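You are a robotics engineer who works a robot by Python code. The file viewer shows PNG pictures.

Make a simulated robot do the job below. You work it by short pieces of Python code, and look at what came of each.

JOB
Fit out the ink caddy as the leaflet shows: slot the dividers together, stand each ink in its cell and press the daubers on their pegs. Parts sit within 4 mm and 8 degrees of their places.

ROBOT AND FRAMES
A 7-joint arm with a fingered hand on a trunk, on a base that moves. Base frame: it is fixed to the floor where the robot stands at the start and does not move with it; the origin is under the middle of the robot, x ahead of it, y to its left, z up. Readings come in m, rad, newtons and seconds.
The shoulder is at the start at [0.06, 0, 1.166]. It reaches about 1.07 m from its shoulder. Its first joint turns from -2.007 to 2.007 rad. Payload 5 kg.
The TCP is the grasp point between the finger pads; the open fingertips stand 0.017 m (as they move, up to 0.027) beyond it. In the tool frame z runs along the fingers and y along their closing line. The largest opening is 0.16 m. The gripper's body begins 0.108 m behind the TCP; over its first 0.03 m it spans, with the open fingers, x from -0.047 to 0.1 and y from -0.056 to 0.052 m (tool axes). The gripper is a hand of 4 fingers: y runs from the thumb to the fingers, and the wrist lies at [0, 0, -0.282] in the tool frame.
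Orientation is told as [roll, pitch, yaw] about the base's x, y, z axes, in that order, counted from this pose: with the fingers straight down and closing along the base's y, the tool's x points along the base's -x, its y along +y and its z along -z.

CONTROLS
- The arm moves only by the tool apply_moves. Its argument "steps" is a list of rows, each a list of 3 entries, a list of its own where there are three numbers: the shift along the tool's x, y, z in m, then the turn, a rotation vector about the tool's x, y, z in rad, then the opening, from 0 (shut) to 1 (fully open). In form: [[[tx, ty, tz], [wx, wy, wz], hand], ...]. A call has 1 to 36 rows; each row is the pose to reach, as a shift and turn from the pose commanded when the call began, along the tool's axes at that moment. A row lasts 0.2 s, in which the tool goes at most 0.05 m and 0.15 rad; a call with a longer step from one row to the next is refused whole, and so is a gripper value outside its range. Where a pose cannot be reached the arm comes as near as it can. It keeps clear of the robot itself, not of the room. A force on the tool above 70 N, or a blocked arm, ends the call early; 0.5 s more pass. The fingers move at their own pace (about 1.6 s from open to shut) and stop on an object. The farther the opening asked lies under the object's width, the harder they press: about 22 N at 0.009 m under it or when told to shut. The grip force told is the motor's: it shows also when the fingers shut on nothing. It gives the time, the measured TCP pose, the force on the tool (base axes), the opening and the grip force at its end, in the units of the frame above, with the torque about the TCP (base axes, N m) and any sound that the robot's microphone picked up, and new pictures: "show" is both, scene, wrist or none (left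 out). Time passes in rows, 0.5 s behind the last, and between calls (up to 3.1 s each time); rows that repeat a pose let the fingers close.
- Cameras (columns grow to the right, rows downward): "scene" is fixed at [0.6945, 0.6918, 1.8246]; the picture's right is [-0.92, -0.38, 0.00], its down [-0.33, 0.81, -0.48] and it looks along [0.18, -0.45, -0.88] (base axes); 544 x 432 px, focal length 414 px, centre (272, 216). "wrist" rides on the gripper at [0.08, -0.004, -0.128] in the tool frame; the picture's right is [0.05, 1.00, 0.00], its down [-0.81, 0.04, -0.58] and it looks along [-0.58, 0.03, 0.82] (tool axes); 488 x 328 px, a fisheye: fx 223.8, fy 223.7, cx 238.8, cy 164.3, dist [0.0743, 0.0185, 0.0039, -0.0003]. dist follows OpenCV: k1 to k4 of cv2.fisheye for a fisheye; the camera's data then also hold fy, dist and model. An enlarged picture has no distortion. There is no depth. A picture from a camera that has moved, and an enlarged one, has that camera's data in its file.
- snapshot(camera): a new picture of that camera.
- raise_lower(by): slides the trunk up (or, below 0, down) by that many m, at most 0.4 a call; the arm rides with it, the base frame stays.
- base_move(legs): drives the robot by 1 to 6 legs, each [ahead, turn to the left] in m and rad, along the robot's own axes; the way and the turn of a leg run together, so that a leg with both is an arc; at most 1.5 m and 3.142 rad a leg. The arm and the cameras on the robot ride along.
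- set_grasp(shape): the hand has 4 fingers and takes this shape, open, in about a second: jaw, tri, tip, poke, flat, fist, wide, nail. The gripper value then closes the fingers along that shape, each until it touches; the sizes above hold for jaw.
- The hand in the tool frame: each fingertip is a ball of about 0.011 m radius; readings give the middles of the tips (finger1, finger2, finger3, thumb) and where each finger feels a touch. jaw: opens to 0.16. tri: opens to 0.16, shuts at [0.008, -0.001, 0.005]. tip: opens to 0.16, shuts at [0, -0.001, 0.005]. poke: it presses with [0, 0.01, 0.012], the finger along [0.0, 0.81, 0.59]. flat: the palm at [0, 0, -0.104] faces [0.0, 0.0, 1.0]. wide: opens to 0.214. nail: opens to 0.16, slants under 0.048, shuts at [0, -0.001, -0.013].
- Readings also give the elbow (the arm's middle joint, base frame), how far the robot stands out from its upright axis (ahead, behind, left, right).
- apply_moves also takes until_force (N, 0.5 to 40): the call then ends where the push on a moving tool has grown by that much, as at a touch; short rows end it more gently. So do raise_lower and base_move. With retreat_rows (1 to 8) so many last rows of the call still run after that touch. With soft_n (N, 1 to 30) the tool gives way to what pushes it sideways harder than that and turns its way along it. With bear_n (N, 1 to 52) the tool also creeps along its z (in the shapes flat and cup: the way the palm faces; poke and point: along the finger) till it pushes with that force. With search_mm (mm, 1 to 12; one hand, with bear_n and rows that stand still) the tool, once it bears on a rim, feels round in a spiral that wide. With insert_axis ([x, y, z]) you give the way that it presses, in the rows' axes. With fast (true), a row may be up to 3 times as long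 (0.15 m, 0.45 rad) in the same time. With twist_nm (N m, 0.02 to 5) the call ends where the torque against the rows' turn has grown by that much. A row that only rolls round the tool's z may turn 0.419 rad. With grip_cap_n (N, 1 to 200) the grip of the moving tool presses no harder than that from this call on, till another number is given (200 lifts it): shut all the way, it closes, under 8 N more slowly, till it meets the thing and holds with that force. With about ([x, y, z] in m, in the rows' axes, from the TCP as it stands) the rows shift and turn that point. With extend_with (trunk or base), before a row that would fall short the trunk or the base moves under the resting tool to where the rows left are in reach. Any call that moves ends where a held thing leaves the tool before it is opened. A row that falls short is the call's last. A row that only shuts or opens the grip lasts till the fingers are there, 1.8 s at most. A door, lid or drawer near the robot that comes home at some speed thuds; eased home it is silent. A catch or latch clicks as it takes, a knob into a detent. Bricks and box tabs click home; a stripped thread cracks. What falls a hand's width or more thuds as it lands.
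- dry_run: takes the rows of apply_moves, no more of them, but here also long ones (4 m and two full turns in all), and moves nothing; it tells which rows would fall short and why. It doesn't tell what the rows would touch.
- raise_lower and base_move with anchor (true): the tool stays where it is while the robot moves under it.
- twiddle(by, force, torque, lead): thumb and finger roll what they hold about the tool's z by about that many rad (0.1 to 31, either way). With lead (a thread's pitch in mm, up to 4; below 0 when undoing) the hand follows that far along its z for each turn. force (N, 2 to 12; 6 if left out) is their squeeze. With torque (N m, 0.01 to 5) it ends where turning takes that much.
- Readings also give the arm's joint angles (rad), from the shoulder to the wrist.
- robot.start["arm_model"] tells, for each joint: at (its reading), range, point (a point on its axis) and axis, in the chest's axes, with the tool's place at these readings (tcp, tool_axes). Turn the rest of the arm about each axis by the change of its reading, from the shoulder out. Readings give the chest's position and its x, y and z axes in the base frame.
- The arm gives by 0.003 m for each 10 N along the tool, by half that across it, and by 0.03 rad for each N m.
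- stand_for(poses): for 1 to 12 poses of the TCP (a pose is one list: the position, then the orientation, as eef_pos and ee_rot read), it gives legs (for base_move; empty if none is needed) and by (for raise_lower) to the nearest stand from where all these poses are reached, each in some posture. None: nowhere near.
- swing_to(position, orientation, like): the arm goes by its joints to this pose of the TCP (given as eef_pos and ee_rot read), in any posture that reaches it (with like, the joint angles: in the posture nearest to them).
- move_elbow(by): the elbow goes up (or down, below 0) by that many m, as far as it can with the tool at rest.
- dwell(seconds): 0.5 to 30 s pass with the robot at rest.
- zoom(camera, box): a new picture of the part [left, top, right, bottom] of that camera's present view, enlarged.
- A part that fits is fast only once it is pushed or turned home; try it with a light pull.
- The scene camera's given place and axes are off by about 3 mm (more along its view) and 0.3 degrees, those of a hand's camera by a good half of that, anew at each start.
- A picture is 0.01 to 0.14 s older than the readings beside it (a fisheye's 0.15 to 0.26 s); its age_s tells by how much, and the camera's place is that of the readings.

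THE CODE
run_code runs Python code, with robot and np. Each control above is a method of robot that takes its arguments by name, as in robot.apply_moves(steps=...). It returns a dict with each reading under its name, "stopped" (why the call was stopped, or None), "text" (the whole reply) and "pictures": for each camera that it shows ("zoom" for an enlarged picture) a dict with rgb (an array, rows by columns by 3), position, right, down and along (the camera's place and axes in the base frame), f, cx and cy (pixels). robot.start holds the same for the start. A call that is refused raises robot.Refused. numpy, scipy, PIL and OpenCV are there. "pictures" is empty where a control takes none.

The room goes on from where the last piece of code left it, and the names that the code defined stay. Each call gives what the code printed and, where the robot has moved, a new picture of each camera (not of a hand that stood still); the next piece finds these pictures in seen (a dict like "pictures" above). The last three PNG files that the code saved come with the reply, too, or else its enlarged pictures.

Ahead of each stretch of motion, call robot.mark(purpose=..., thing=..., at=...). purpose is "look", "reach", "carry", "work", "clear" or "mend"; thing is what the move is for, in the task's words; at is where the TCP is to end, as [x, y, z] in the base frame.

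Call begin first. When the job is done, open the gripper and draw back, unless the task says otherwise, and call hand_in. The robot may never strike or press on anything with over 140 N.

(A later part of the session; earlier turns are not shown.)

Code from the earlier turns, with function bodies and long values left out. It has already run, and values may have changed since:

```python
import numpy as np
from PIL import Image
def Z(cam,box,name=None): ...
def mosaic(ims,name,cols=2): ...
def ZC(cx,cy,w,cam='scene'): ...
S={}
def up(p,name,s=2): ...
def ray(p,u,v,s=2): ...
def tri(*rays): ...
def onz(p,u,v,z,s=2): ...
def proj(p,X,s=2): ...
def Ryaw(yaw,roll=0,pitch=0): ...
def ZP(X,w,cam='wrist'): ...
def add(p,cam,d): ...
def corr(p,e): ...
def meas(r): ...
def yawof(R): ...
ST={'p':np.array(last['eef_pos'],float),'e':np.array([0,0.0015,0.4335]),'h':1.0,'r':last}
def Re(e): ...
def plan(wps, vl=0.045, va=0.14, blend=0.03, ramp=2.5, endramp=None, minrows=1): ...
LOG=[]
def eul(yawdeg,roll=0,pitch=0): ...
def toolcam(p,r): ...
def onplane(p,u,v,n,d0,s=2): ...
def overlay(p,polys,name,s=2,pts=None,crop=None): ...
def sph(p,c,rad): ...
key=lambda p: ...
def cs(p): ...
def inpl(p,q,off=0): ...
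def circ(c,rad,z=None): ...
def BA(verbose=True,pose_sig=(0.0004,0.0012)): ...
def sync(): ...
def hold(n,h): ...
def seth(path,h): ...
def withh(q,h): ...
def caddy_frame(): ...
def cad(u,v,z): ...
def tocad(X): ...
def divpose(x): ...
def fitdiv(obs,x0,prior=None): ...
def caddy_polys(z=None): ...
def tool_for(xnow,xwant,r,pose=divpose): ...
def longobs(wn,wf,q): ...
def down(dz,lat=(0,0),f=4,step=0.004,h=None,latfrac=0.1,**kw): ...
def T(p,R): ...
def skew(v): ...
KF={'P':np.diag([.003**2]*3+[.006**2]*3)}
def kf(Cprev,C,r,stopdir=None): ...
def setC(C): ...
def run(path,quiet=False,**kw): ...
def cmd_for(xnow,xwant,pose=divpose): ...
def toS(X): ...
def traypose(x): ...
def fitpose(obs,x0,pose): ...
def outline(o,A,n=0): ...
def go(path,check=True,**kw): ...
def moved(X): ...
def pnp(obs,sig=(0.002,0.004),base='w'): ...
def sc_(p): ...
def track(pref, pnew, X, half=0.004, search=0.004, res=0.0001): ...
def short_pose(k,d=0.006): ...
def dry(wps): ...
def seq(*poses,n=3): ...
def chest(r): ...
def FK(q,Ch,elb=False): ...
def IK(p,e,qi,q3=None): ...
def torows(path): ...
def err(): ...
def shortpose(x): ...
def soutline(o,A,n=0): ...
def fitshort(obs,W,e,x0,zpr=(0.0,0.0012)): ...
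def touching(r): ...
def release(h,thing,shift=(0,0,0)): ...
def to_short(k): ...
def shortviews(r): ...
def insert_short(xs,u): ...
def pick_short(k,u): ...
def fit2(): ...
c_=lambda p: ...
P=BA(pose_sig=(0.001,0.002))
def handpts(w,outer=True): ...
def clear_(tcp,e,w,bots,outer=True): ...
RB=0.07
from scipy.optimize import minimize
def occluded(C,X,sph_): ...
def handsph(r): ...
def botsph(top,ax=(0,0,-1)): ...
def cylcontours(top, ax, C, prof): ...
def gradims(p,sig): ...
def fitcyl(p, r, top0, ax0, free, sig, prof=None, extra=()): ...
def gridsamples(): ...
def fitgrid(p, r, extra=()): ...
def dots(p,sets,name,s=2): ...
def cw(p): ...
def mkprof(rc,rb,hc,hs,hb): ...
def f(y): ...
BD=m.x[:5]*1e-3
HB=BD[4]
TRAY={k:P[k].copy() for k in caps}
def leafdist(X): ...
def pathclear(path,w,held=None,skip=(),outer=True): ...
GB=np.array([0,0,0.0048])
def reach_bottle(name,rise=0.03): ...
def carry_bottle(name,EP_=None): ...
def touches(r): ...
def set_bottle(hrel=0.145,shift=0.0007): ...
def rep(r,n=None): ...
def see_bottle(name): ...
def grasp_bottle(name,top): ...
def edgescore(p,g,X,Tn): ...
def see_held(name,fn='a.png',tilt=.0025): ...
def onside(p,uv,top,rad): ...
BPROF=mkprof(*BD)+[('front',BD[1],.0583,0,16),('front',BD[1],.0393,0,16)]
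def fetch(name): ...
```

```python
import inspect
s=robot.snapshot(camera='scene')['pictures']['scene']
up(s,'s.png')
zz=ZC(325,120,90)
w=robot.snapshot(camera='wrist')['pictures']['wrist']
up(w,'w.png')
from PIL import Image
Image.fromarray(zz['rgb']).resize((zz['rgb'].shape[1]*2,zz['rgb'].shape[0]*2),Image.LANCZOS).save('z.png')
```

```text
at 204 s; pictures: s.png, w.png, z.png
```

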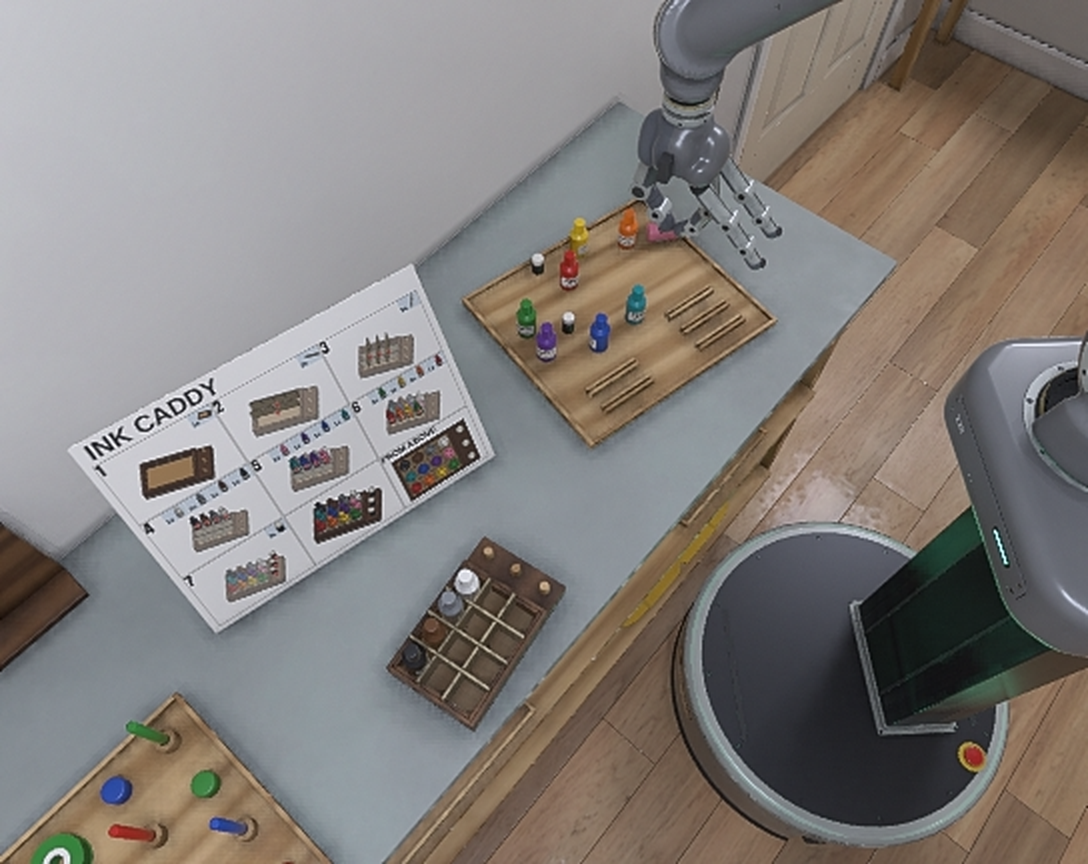

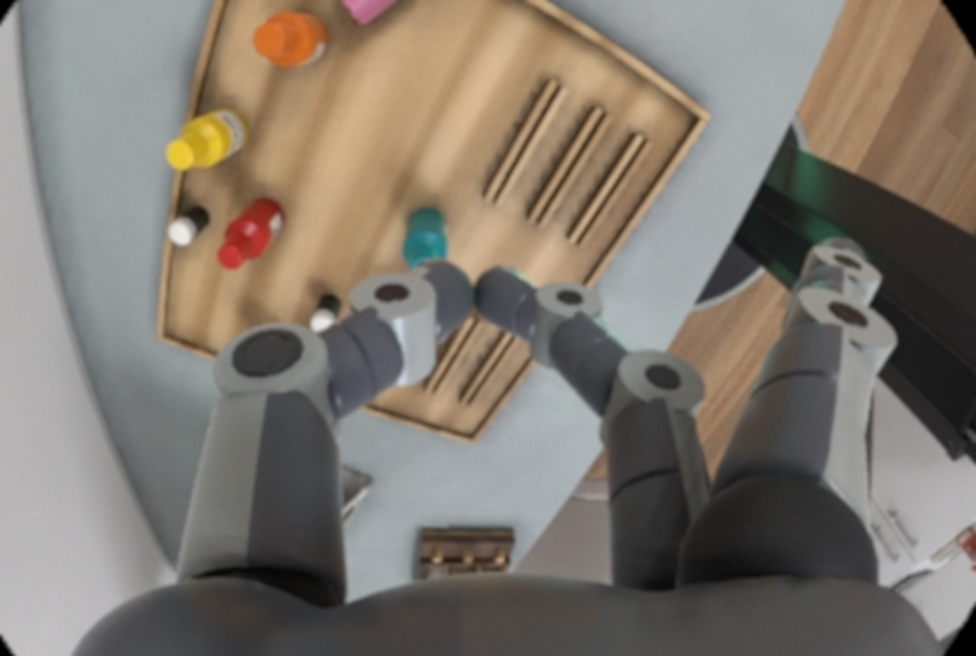

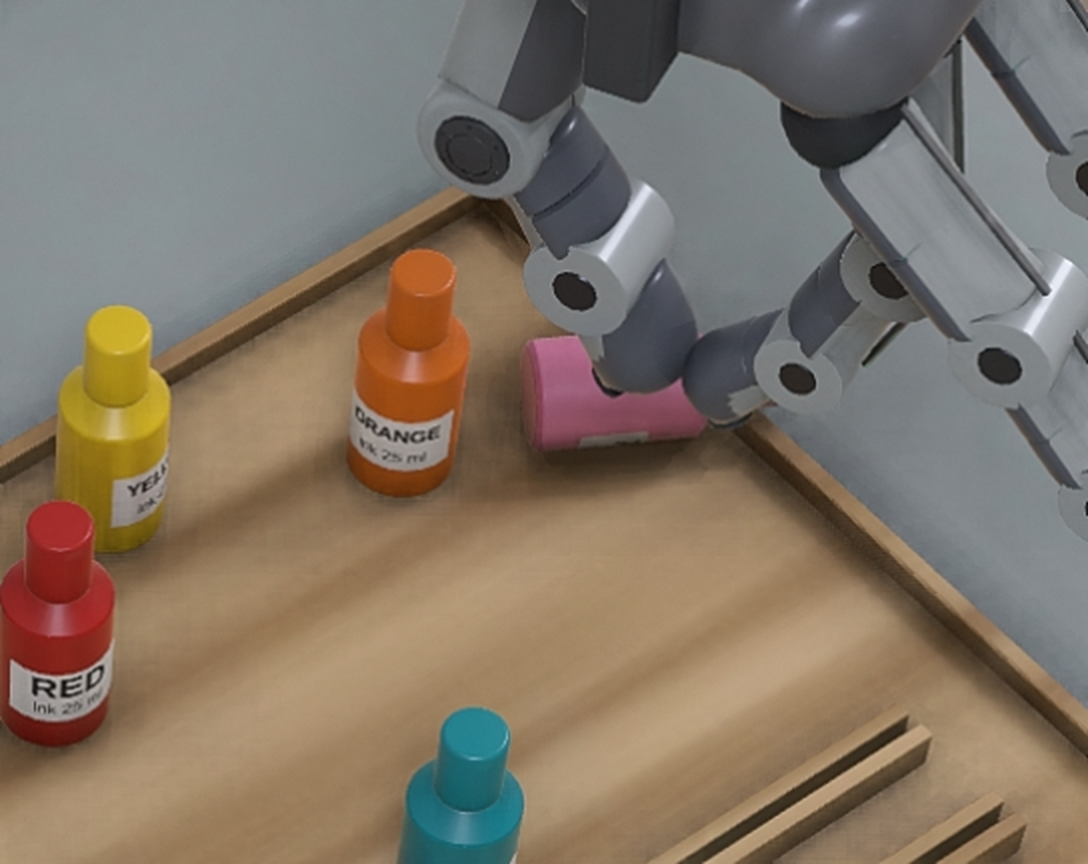

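```python
sync();KF['P']=np.diag([.001**2]*3+[.005**2]*3)
zs=ZC(335,115,64);ps=cs(zs)
zw=Z('wrist',[130,0,250,80]);pw=cw(zw)
print(zs['rgb'].shape,zw['rgb'].shape)
d1=P['d1']
a=overlay(ps,[circ(d1,.0088) if False else [d1],[d1-[0,0,.031]],[P['orange']],[P['pink']],[P['pink']-[0,0,.069]]],'a.png')
overlay(pw,[[d1],[d1-[0,0,.031]],[P['orange']],[P['pink']-[0,0,.069]]],'b.png')
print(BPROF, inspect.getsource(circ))
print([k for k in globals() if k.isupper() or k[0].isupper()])
```

```text
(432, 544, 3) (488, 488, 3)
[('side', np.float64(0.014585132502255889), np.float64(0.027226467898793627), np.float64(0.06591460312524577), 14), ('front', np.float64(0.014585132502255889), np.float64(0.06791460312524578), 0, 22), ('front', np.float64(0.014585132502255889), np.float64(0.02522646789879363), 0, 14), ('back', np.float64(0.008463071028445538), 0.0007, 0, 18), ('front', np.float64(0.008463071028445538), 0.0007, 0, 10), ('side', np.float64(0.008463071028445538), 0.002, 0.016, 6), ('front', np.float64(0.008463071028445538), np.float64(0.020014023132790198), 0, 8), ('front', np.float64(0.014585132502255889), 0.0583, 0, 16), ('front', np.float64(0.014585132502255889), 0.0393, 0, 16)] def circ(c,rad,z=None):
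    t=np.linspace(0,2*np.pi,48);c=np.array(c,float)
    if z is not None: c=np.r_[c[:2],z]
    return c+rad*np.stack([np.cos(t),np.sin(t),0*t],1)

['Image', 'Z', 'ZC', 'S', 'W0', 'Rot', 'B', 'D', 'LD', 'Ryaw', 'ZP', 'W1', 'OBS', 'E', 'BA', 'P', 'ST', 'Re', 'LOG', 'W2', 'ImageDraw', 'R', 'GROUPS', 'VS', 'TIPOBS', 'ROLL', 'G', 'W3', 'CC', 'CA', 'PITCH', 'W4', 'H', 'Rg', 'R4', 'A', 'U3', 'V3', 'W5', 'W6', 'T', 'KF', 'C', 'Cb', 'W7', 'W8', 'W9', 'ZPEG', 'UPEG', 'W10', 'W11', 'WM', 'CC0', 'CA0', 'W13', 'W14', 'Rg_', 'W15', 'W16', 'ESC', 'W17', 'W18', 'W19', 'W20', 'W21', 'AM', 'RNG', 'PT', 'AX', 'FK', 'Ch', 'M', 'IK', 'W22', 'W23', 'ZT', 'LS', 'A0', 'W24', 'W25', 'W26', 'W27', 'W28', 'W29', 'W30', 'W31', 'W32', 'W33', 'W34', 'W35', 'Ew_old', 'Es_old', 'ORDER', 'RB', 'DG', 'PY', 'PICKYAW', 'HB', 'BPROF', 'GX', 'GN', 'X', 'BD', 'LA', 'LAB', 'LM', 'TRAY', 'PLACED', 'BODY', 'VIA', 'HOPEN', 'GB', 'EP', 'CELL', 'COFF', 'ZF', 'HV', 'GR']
at 204 s; pictures: a.png, b.png
```

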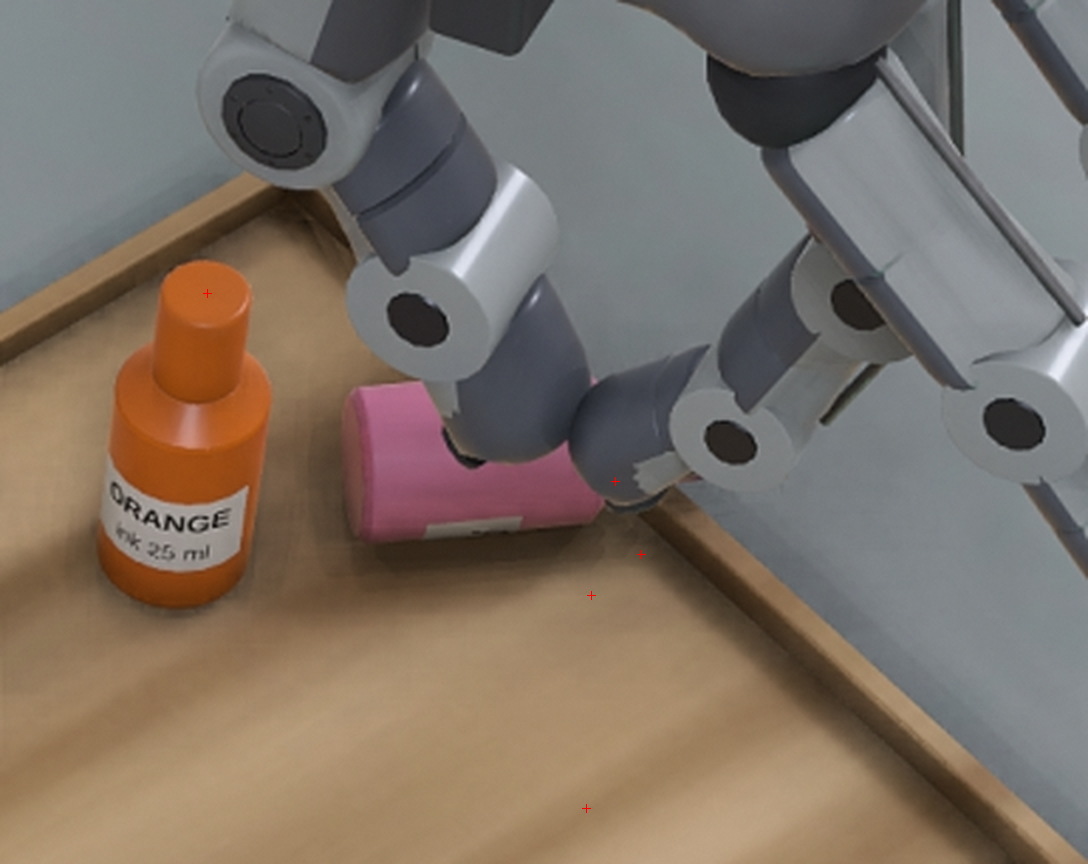

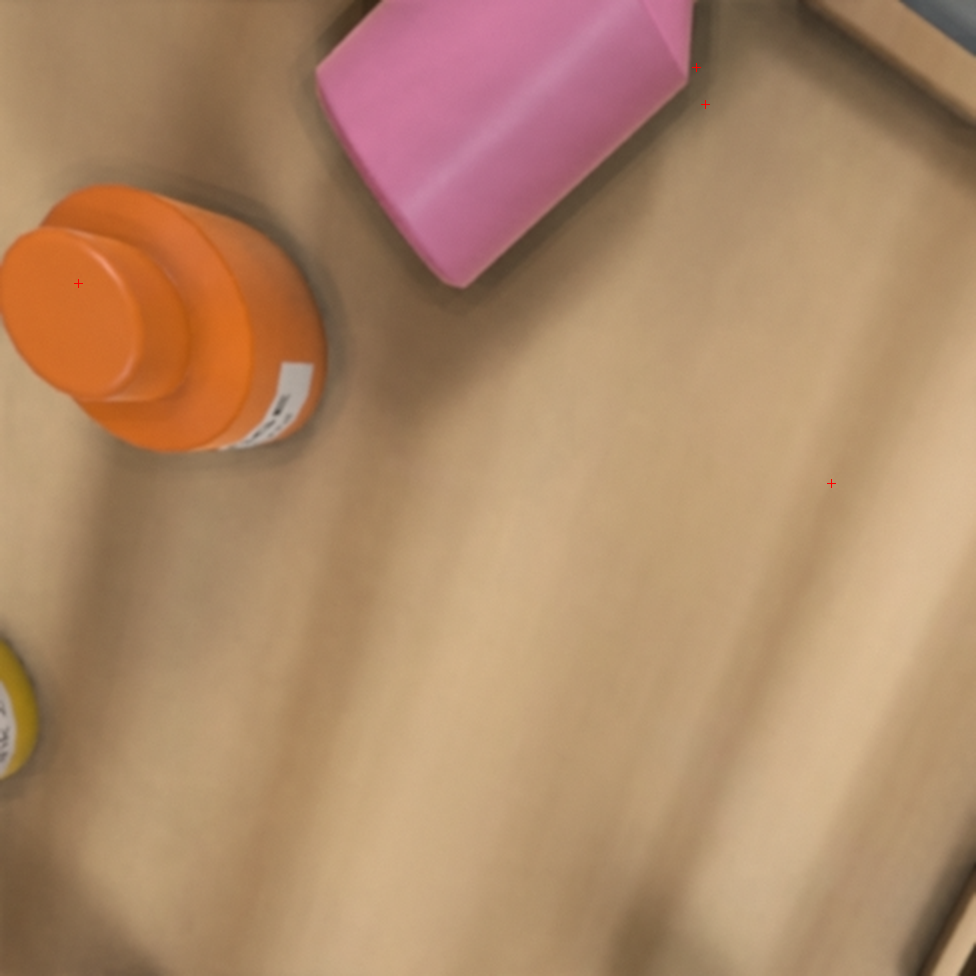

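```python
for p_,e_,r in LOG[-34:]:
    t=[l for l in r['text'].split('\n') if l.startswith('touch')]
    print(r['time'],r['eef_pos'],r['ee_rot'],'w',r['width'],'F',r['finger_force'],r['fingertips'][1],r['fingertips'][3],t,r['stopped'])
ZA=0.806+.0146
for nm,pp,pts in (('w',pw,[(317,75),(460,288),(688,80)]),('s',ps,[(357,387),(372,542),(598,522)])):
    print(nm,[np.round(onz(pp,u,v,ZA),4) for u,v in pts])
print('rim',[np.round(onz(ps,u,v,0.8125),4) for u,v in [(285,190),(655,512),(1050,860),(0,362)]],[np.round(onz(pw,u,v,0.8125),4) for u,v in [(815,0),(976,110)]])
```

```text
116.9 [0.8853, 0.521, 0.8818] [0.136, 0.003, 2.96] w 0.0 F 22.2 [0.0001, 0.0079, 0.0058] [-0.0001, -0.0107, 0.0034] ['touch: [-, [-0.0001, 0.0006, 0.005], -, [-0.0007, -0.0016, 0.0038]]'] None
118.8 [0.8874, 0.518, 0.8671] [0.13, -0.012, 2.966] w 0.0 F 22.2 [0.0004, 0.0085, 0.0062] [-0.0001, -0.0107, 0.0034] ['touch: [-, [0.0001, 0.0018, 0.0048], -, [0.0002, -0.0016, 0.0039]]'] stopped in row 7: the force on the tool changed by as much as was asked; the commanded pose now lies on the row's line, as far along as the tool got
120.5 [0.8849, 0.5185, 0.8677] [0.111, 0.017, 2.942] w 0.0 F 21.6 [0.0004, 0.0085, 0.0062] [-0.0001, -0.0107, 0.0034] ['touch: [-, [0.0005, 0.0011, 0.0056], -, [-0.0001, -0.0021, 0.0037]]'] stopped in row 6: the force on the tool changed by as much as was asked; the commanded pose now lies on the row's line, as far along as the tool got
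121.4 [0.8831, 0.5188, 0.8714] [0.112, 0.028, 2.943] w 0.0 F 22.0 [0.0004, 0.0085, 0.0062] [-0.0001, -0.0107, 0.0034] ['touch: [-, [0.0001, 0.0022, 0.0047], -, [0.0002, -0.0012, 0.0043]]'] None
124.4 [0.8848, 0.5195, 0.8468] [0.143, -0.016, 2.943] w 0.0 F 22.2 [0.0004, 0.0085, 0.0062] [-0.0001, -0.0107, 0.0034] ['touch: [-, [0.0003, 0.0016, 0.0048], -, [-0.0001, -0.0028, 0.004]]'] stopped in row 11: the force on the tool changed by as much as was asked; the commanded pose now lies on the row's line, as far along as the tool got
126.2 [0.8865, 0.5202, 0.846] [0.143, -0.018, 2.943] w 0.013 F 0.0 [-0.0005, 0.0159, 0.006] [0.0003, -0.0171, 0.0043] [] None
130.6 [0.9211, -0.0711, 0.8989] [0.067, 0.0, 2.354] w 0.0288 F 0.0 [0.0, 0.0234, 0.0058] [-0.0005, -0.0258, 0.0039] [] None
132.0 [0.9181, -0.0737, 0.874] [0.067, 0.0, 2.354] w 0.0288 F 0.1 [0.0, 0.0234, 0.0058] [-0.0005, -0.0258, 0.0039] [] None
133.7 [0.918, -0.0737, 0.8743] [0.067, 0.0, 2.354] w 0.0144 F 11.7 [0.0001, 0.0151, 0.0048] [0.0001, -0.0198, 0.0035] ['touch: [-, [-0.0008, 0.0081, 0.0046], -, [0.0005, -0.0092, 0.004]]'] None
138.4 [0.9056, 0.4262, 0.9187] [0.069, -0.002, 2.173] w 0.0143 F 11.8 [0.0001, 0.0151, 0.0048] [0.0001, -0.0198, 0.0035] ['touch: [-, [0.0, 0.0072, 0.0049], -, [0.0001, -0.0093, 0.004]]'] None
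141.2 [0.9054, 0.4265, 0.8784] [0.069, -0.002, 2.173] w 0.014 F 12.1 [-0.0005, 0.0165, 0.0055] [0.0001, -0.0198, 0.0035] ['touch: [-, [0.0008, 0.0084, 0.0053], -, [0.0001, -0.0093, 0.0034]]'] stopped in row 10: the force on the tool changed by as much as was asked; the commanded pose now lies on the row's line, as far along as the tool got
142.9 [0.9043, 0.4258, 0.8788] [0.069, -0.002, 2.173] w 0.0221 F 0.0 [0.0003, 0.0225, 0.0057] [0.0003, -0.024, 0.004] [] None
147.0 [0.9059, -0.1289, 0.9001] [0.072, 0.001, 1.363] w 0.0259 F 0.1 [0.0002, 0.0232, 0.0058] [-0.0002, -0.0256, 0.004] [] None
148.7 [0.9054, -0.1251, 0.8716] [0.072, 0.001, 1.363] w 0.0259 F 0.0 [0.0002, 0.0232, 0.0058] [-0.0002, -0.0256, 0.004] [] None
150.4 [0.9057, -0.1252, 0.8711] [0.072, 0.001, 1.363] w 0.013 F 11.9 [-0.0002, 0.0158, 0.0063] [-0.0006, -0.0186, 0.0034] ['touch: [-, [0.0004, 0.0092, 0.0054], -, [0.0021, -0.0085, 0.0049]]'] None
155.4 [0.9109, 0.4611, 0.9168] [0.065, 0.003, 2.174] w 0.0129 F 12.4 [-0.0002, 0.0158, 0.0063] [0.0005, -0.0167, 0.004] ['touch: [-, [0.0009, 0.0084, 0.0049], -, [0.001, -0.0087, 0.0045]]'] None
158.4 [0.9123, 0.459, 0.8731] [0.063, 0.003, 2.172] w 0.0129 F 12.0 [-0.0002, 0.0158, 0.0063] [0.0005, -0.0167, 0.004] ['touch: [-, [0.0012, 0.0096, 0.0049], -, [0.0009, -0.0077, 0.0041]]'] stopped in row 11: the force on the tool changed by as much as was asked; the commanded pose now lies on the row's line, as far along as the tool got
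160.1 [0.9108, 0.4587, 0.8735] [0.074, 0.001, 2.174] w 0.0222 F 0.0 [0.0005, 0.0211, 0.0061] [-0.0003, -0.024, 0.0041] [] None
163.9 [0.9947, -0.0252, 0.9014] [0.073, -0.005, 1.96] w 0.0263 F 0.1 [0.0004, 0.0237, 0.0072] [-0.0001, -0.025, 0.004] [] None
165.6 [0.9954, -0.0254, 0.8724] [0.073, -0.003, 1.96] w 0.0263 F 0.1 [0.0004, 0.0237, 0.0072] [-0.0001, -0.025, 0.004] [] None
167.3 [0.9956, -0.0253, 0.872] [0.073, -0.003, 1.96] w 0.0126 F 11.8 [-0.0004, 0.0142, 0.0061] [0.0002, -0.0194, 0.0041] ['touch: [-, [0.0005, 0.0077, 0.0066], -, [-0.0002, -0.0081, 0.0037]]'] None
172.2 [0.9186, 0.4949, 0.9185] [0.068, 0.002, 2.171] w 0.0126 F 12.3 [-0.0004, 0.0142, 0.0061] [0.0002, -0.0194, 0.0041] ['touch: [-, [0.0, 0.008, 0.0058], -, [0.0001, -0.0092, 0.0041]]'] None
175.1 [0.9174, 0.4944, 0.8753] [0.067, -0.001, 2.17] w 0.0126 F 11.9 [-0.0004, 0.0142, 0.0061] [0.0002, -0.0194, 0.0041] ['touch: [-, [-0.0004, 0.0076, 0.0059], -, [-0.0004, -0.009, 0.0041]]'] stopped in row 11: the force on the tool changed by as much as was asked; the commanded pose now lies on the row's line, as far along as the tool got
176.8 [0.9175, 0.4945, 0.8749] [0.067, -0.001, 2.17] w 0.0246 F 0.0 [0.0001, 0.0215, 0.0061] [-0.0001, -0.0246, 0.0035] [] None
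181.0 [1.0697, -0.0146, 0.8998] [0.068, 0.0, 2.966] w 0.0292 F 0.1 [0.0001, 0.0238, 0.0064] [0.0006, -0.0253, 0.004] [] None
182.5 [1.0676, -0.0145, 0.8719] [0.067, -0.003, 2.97] w 0.0292 F 0.1 [0.0001, 0.0238, 0.0064] [0.0006, -0.0253, 0.004] [] None
184.2 [1.0676, -0.0148, 0.8721] [0.07, 0.0, 2.971] w 0.0142 F 12.1 [0.0, 0.0154, 0.0058] [-0.0005, -0.019, 0.0033] ['touch: [-, [0.0014, 0.0083, 0.0052], -, [0.0003, -0.0086, 0.0036]]'] None
189.2 [0.9254, 0.5325, 0.9185] [0.068, 0.0, 2.173] w 0.0141 F 11.6 [0.0, 0.0154, 0.0058] [-0.0002, -0.0177, 0.0025] ['touch: [-, [0.001, 0.0077, 0.0052], -, [0.0003, -0.0092, 0.0044]]'] None
192.2 [0.9241, 0.5317, 0.8746] [0.068, 0.001, 2.174] w 0.0141 F 11.9 [0.0, 0.0154, 0.0058] [-0.0002, -0.0177, 0.0025] ['touch: [-, [0.0011, 0.0078, 0.0044], -, [0.0005, -0.0094, 0.0043]]'] stopped in row 11: the force on the tool changed by as much as was asked; the commanded pose now lies on the row's line, as far along as the tool got
193.9 [0.9241, 0.5307, 0.8764] [0.068, 0.001, 2.174] w 0.024 F 0.1 [0.0003, 0.022, 0.0063] [0.0002, -0.0241, 0.0044] [] None
198.5 [0.8276, -0.1732, 0.9015] [0.069, 0.0, 1.398] w 0.0274 F 0.1 [0.0009, 0.0239, 0.0064] [0.0004, -0.0257, 0.0044] [] None
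200.1 [0.8266, -0.1699, 0.8742] [0.068, 0.001, 1.397] w 0.0274 F 0.1 [0.0009, 0.0239, 0.0064] [0.0004, -0.0257, 0.0044] [] None
201.8 [0.8267, -0.17, 0.8739] [0.068, 0.003, 1.397] w 0.0133 F 11.8 [-0.0005, 0.0151, 0.006] [0.0004, -0.0187, 0.004] ['touch: [-, [0.0003, 0.0073, 0.0063], -, [-0.0007, -0.0091, 0.0036]]'] None
203.7 [0.8281, -0.1057, 0.9804] [0.069, -0.001, 1.457] w 0.0 F 2.5 [-0.0002, 0.0088, 0.0064] [-0.0003, -0.013, 0.0036] [] stopped in row 8: the held thing left the tool; the commanded pose is now the measured one
w [array([ 0.895 , -0.2239,  0.8206]), array([ 0.8804, -0.1992,  0.8206]), array([ 0.8427, -0.2207,  0.8206])]
s [array([ 0.8961, -0.2389,  0.8206]), array([ 0.881 , -0.2034,  0.8206]), array([ 0.8433, -0.2243,  0.8206])]
rim [array([ 0.9272, -0.2895,  0.8125]), array([ 0.8353, -0.2382,  0.8125]), array([ 0.7427, -0.1857,  0.8125]), array([ 0.9631, -0.2263,  0.8125])] [array([ 0.8235, -0.2293,  0.8125]), array([ 0.8003, -0.2162,  0.8125])]
at 204 s; pictures: none, as the robot has not moved
```

```python
AXP=np.array([-0.869,-0.495,0]);BP=np.array([0.8877,-0.2115,ZA]);capc=BP+AXP*0.059
e=eul(-330.3,0.10);hov=capc+[0,0,0.05]-Re(e)@GB
path=seth(plan([(np.r_[hov[:2],0.94],e,0.2),(hov,e,0.2)],vl=0.04,va=0.14,blend=0.04,ramp=3,endramp=4),0.2)
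print(len(path),pathclear(path,.017))
robot.mark(purpose='mend',thing='pink ink',at=(capc-Re(e)@GB).tolist())
r=go(path);print(r['joint angles'],r['fingertips'])
w=robot.snapshot(camera='wrist')['pictures']['wrist'];up(w,'w.png')
zs=ZC(335,112,64);up(zs,'z.png')
```

```text
11 [204.1  63.8]
t=206.6 n=11 pos=[0.8388, -0.2374, 0.8762] err=[2.1 3.7 0.8] F=[0.9, 0.2, -0.6] w=0.0299 ff=0.2 
[1.576, 1.236, 0.71, 1.326, 2.644, -1.145, 1.093] [[0.0297, 0.1244, -0.0149], [0.0005, 0.026, 0.0079], [-0.0299, 0.1251, -0.0153], [-0.001, -0.0285, 0.0035]]
at 207 s; pictures: scene, wrist, w.png, z.png
```

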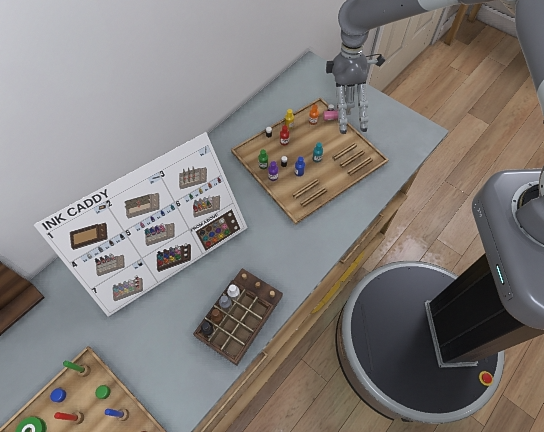

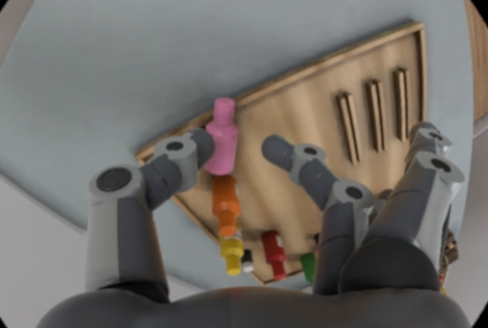

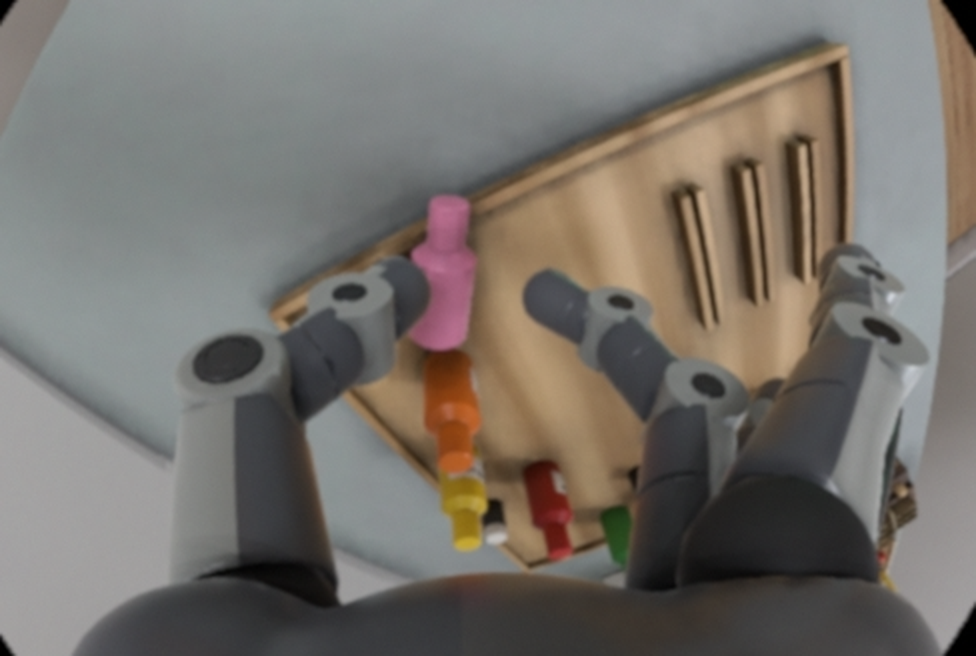

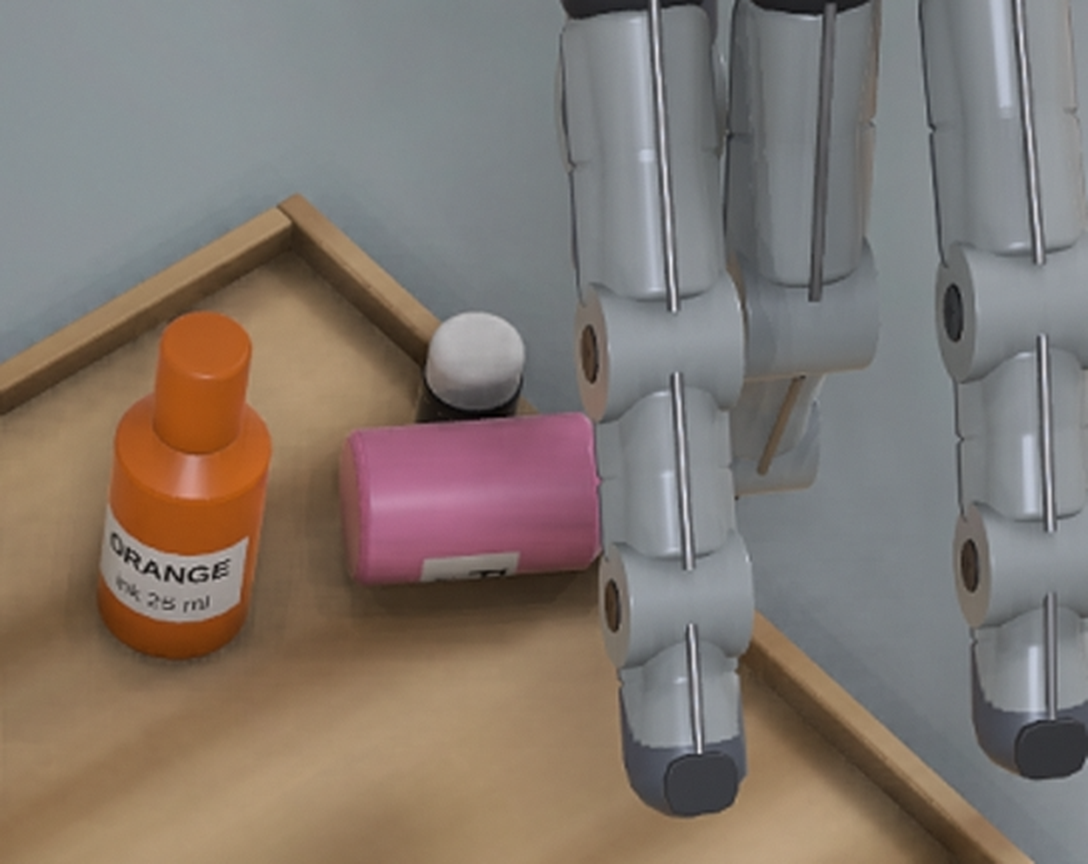

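```python
zw=Z('wrist',[172,84,272,184]);pw=cw(zw);ps=cs(zs)
print('dauber',onz(ps,476,352,0.836))
print([np.round(onz(ps,u,v,ZA),4) for u,v in [(352,430),(366,586),(590,412),(595,568)]])
top=BP+AXP*HB
prof=[('side',.0146,.027,.067,14),('side',.00846,.002,.019,8),('front',.00846,.0007,0,10),('back',.00846,.0007,0,10),('front',.0146,.0252,0,12),('front',.0146,.0679,0,12)]
X,_=cylcontours(top,-AXP,pw['position'],prof)
dots(pw,[(X,(0,255,0))],'a.png')
```

```text
dauber [ 0.8792 -0.2535  0.836 ]
[array([ 0.8976, -0.2404,  0.8206]), array([ 0.8825, -0.2045,  0.8206]), array([ 0.8571, -0.2621,  0.8206]), array([ 0.8442, -0.2252,  0.8206])]
at 207 s; pictures: a.png
```

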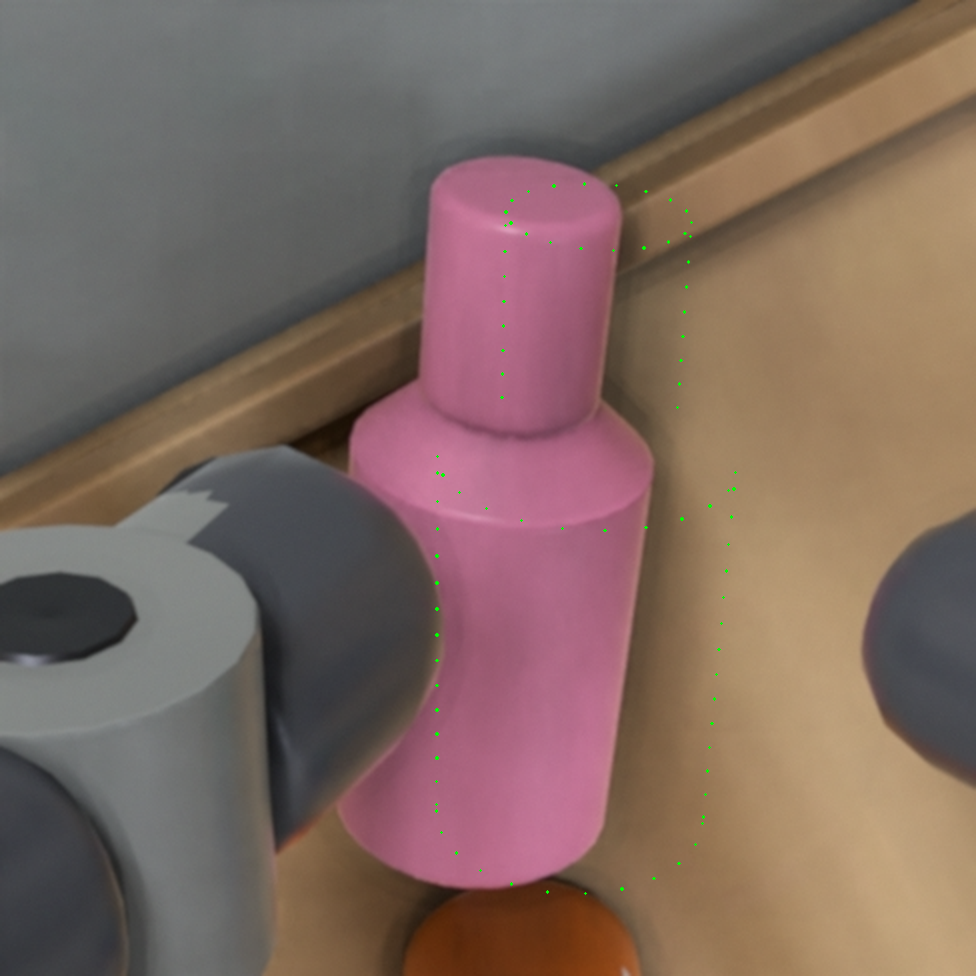

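```python
def axof(az,el): return np.array([np.cos(az)*np.cos(el),np.sin(az)*np.cos(el),np.sin(el)])
def fitfree(views,top0,az0,el0,prof,sig,blurs=(4,2,1.2),L=0.069):
    x=np.zeros(5);sig=np.array(sig)
    def mk(x): return top0+x[:3]*1e-3,axof(az0+x[3]*1e-3/L,el0+x[4]*1e-3/L)
    for blur in blurs:
        gs=[gradims(p,blur) for p,_ in views]
        vis=[~occluded(p['position'],cylcontours(*mk(x),p['position'],prof)[0],sp) for p,sp in views]
        def f(x):
            s=0
            for (p,_),g,v in zip(views,gs,vis):
                X,Tn=cylcontours(*mk(x),p['position'],prof);s+=edgescore(p,g,X[v],Tn[v]).sum()
            return -s/sum(v.sum() for v in vis)*blur**.5+0.02*((x/sig)**2).sum()
        m=minimize(f,x,method='Nelder-Mead',options=dict(initial_simplex=np.vstack([x,x+np.eye(5)*.8]),xatol=.03,fatol=1e-3,maxfev=1500));x=m.x
    top,ax=mk(x);ims=[]
    for p,sp in views:
        X,_=cylcontours(top,ax,p['position'],prof);ims.append(X[~occluded(p['position'],X,sp)])
    return top,ax,-m.fun,ims
r=ST['r'];sp=handsph(r)
t0=onz(pw,526,194,ZA+.001);b0=onz(pw,475,800,ZA);print(t0,b0,np.linalg.norm(t0-b0))
az0=np.arctan2(*(b0-t0)[[1,0]])
top,ax,sc,ims=fitfree([(pw,sp)],t0,az0,-0.01,prof,[3,3,1,3,1])
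print(top,ax,sc,top+ax*HB,np.degrees(np.arctan2(ax[1],ax[0])))
dots(pw,[(ims[0],(0,255,0))],'a.png')
X,_=cylcontours(top,ax,ps['position'],prof);dots(ps,[(X,(0,255,0))],'b.png')
print('rim top inner/outer (wrist)',[np.round(onz(pw,u,v,0.8125),4) for u,v in [(976,30),(620,220),(415,318),(100,480),(920,0),(600,168),(415,265),(0,475)]])
print('rim foot',[np.round(onz(pw,u,v,0.806),4) for u,v in [(976,82),(620,278)]])
```

```text
[ 0.8298 -0.2523  0.8216] [ 0.8906 -0.222   0.8206] 0.0678888755778305
[ 0.8298 -0.2521  0.8223] [ 0.8988  0.4381 -0.0155] 2.454851001743755 [ 0.8917 -0.2219  0.8213] 25.98794561741702
rim top inner/outer (wrist) [array([ 0.7977, -0.2229,  0.8125]), array([ 0.8299, -0.2413,  0.8125]), array([ 0.8485, -0.2531,  0.8125]), array([ 0.8797, -0.2716,  0.8125]), array([ 0.7984, -0.229 ,  0.8125]), array([ 0.8266, -0.2456,  0.8125]), array([ 0.8438, -0.2557,  0.8125]), array([ 0.8841, -0.2803,  0.8125])]
rim foot [array([ 0.8022, -0.2174,  0.806 ]), array([ 0.8367, -0.2363,  0.806 ])]
at 207 s; pictures: a.png, b.png
```

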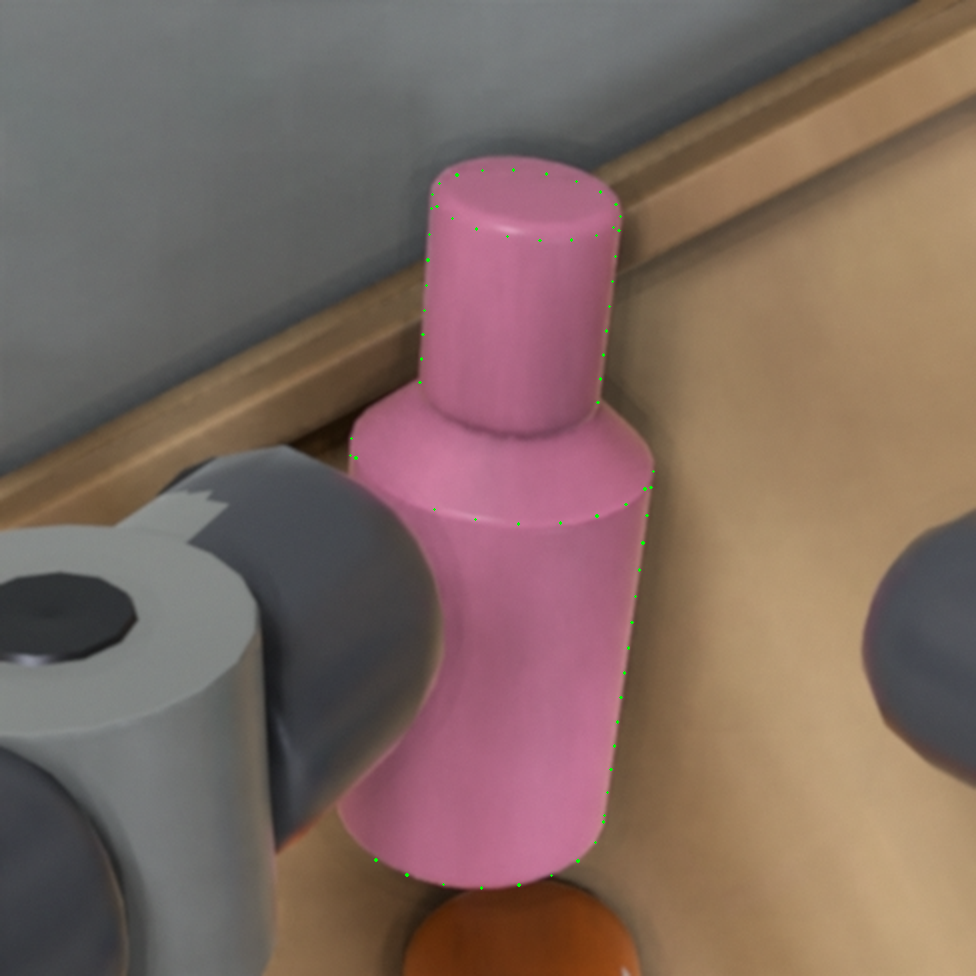

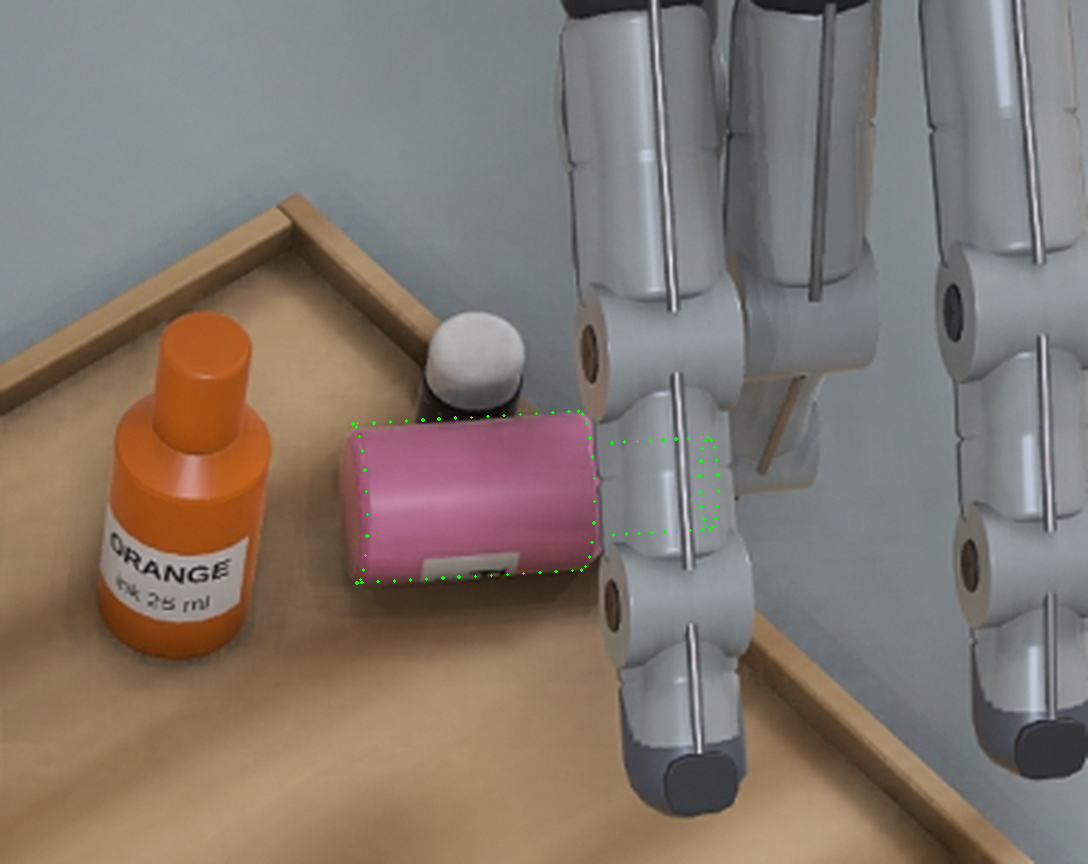

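```python
LY=dict(top=top,ax=ax)
e=eul(26-360,RB);c=top+ax*0.0088;c[2]=0.8226;tgt=c-Re(e)@GB-err()*0.5
print(err(),tgt)
path=seth(plan([(tgt+[0,0,0.022],e,0.18),(tgt,e,0.18)],vl=0.012,blend=0.01,ramp=1.5,endramp=3),0.18)
r=go(path,until_force=3);print(touches(r),r['fingertips'])
t,R=meas(r);print('pinch centre - wanted',np.round((t+R@GB-c)*1e3,1))
zw=Z('wrist',[180,95,300,215]);up(zw,'a.png')
```

```text
[0.0006 0.0016 0.0004] [ 0.8375 -0.2494  0.8272]
t=209.0 n=6 pos=[0.8382, -0.2495, 0.8276] err=[ 0.7 -0.1  0.4] F=[0.1, -0.2, 0.8] w=0.0285 ff=0.1 
[] [[0.0297, 0.1244, -0.0149], [0.0004, 0.0242, 0.0062], [-0.0299, 0.1251, -0.0153], [-0.0003, -0.0274, 0.004]]
pinch centre - wanted [ 0.4 -0.9  0.2]
at 209 s; pictures: scene, wrist, a.png
```

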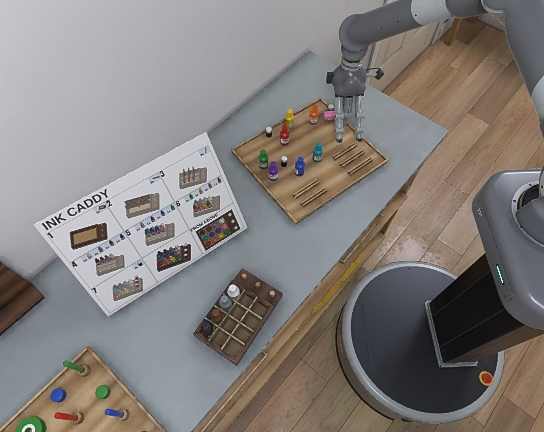

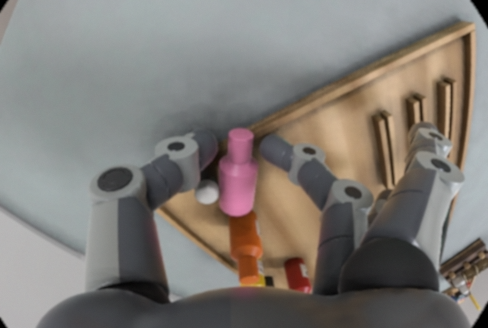

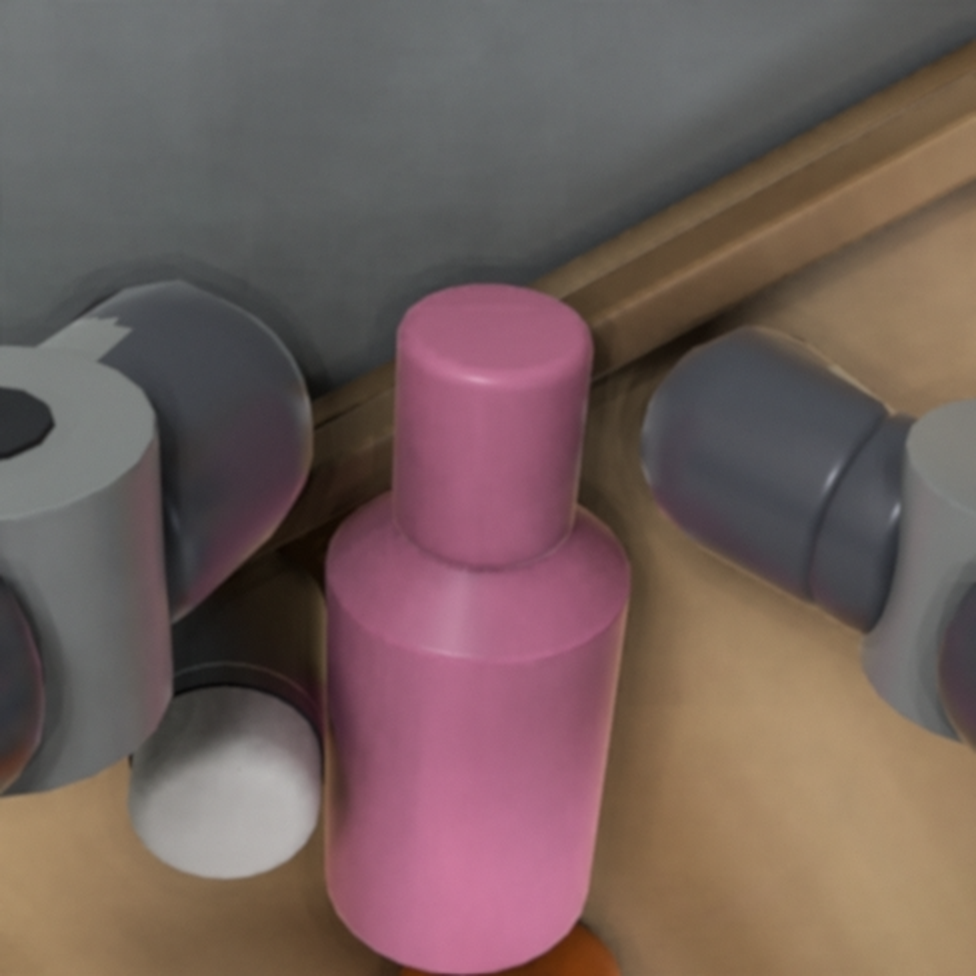

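```python
Ry=Re(ST['e'])[:,1]*[1,1,0]
q=np.r_[ST['p']+Ry*0.001,ST['e'],0]
r=run([q,q,q],grip_cap_n=5);print(touches(r),r['fingertips'])
if 0.009<r['width']<0.02 and r['finger_force']>2.5:
    p0=ST['p'].copy();e=ST['e'].copy()
    path=plan([(p0+[0,0,0.012]+Ry*0.003,e,0),(p0+[0.004,0.035,0.035],e,0)],vl=0.009,blend=0.008,ramp=2,endramp=2)
    r=go(path);print(touches(r),r['fingertips'])
zw=Z('wrist',[170,95,310,235]);up(zw,'a.png')
zs=ZC(335,114,64);up(zs,'z.png')
```

```text
t=210.1 n=3 pos=[0.8389, -0.2459, 0.8278] err=[1.4 2.6 0.5] F=[0.1, 1.2, 0.5] w=0.0105 ff=5.1 
   | touch: [-, [0.0036, 0.0124, 0.0111], -, [-0.0031, -0.0106, 0.0086]]
[array([0.0036, 0.0124, 0.0111]), array([-0.0031, -0.0106,  0.0086])] [[0.03, 0.126, -0.0147], [0.0002, 0.0184, 0.0074], [-0.0299, 0.1251, -0.0153], [0.0005, -0.0197, 0.0052]]
t=212.3 n=8 pos=[0.8437, -0.2108, 0.8627] err=[1.8 2.  0.3] F=[0.0, 0.8, -0.3] w=0.0106 ff=4.9 
   | touch: [-, [0.0001, 0.0095, 0.0065], -, [-0.0005, -0.0075, 0.0044]]
[array([0.0001, 0.0095, 0.0065]), array([-0.0005, -0.0075,  0.0044])] [[0.0306, 0.1012, 0.0023], [-0.0001, 0.0167, 0.0075], [-0.0304, 0.1001, 0.0019], [-0.0002, -0.0188, 0.0038]]
at 212 s; pictures: scene, wrist, a.png, z.png
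```

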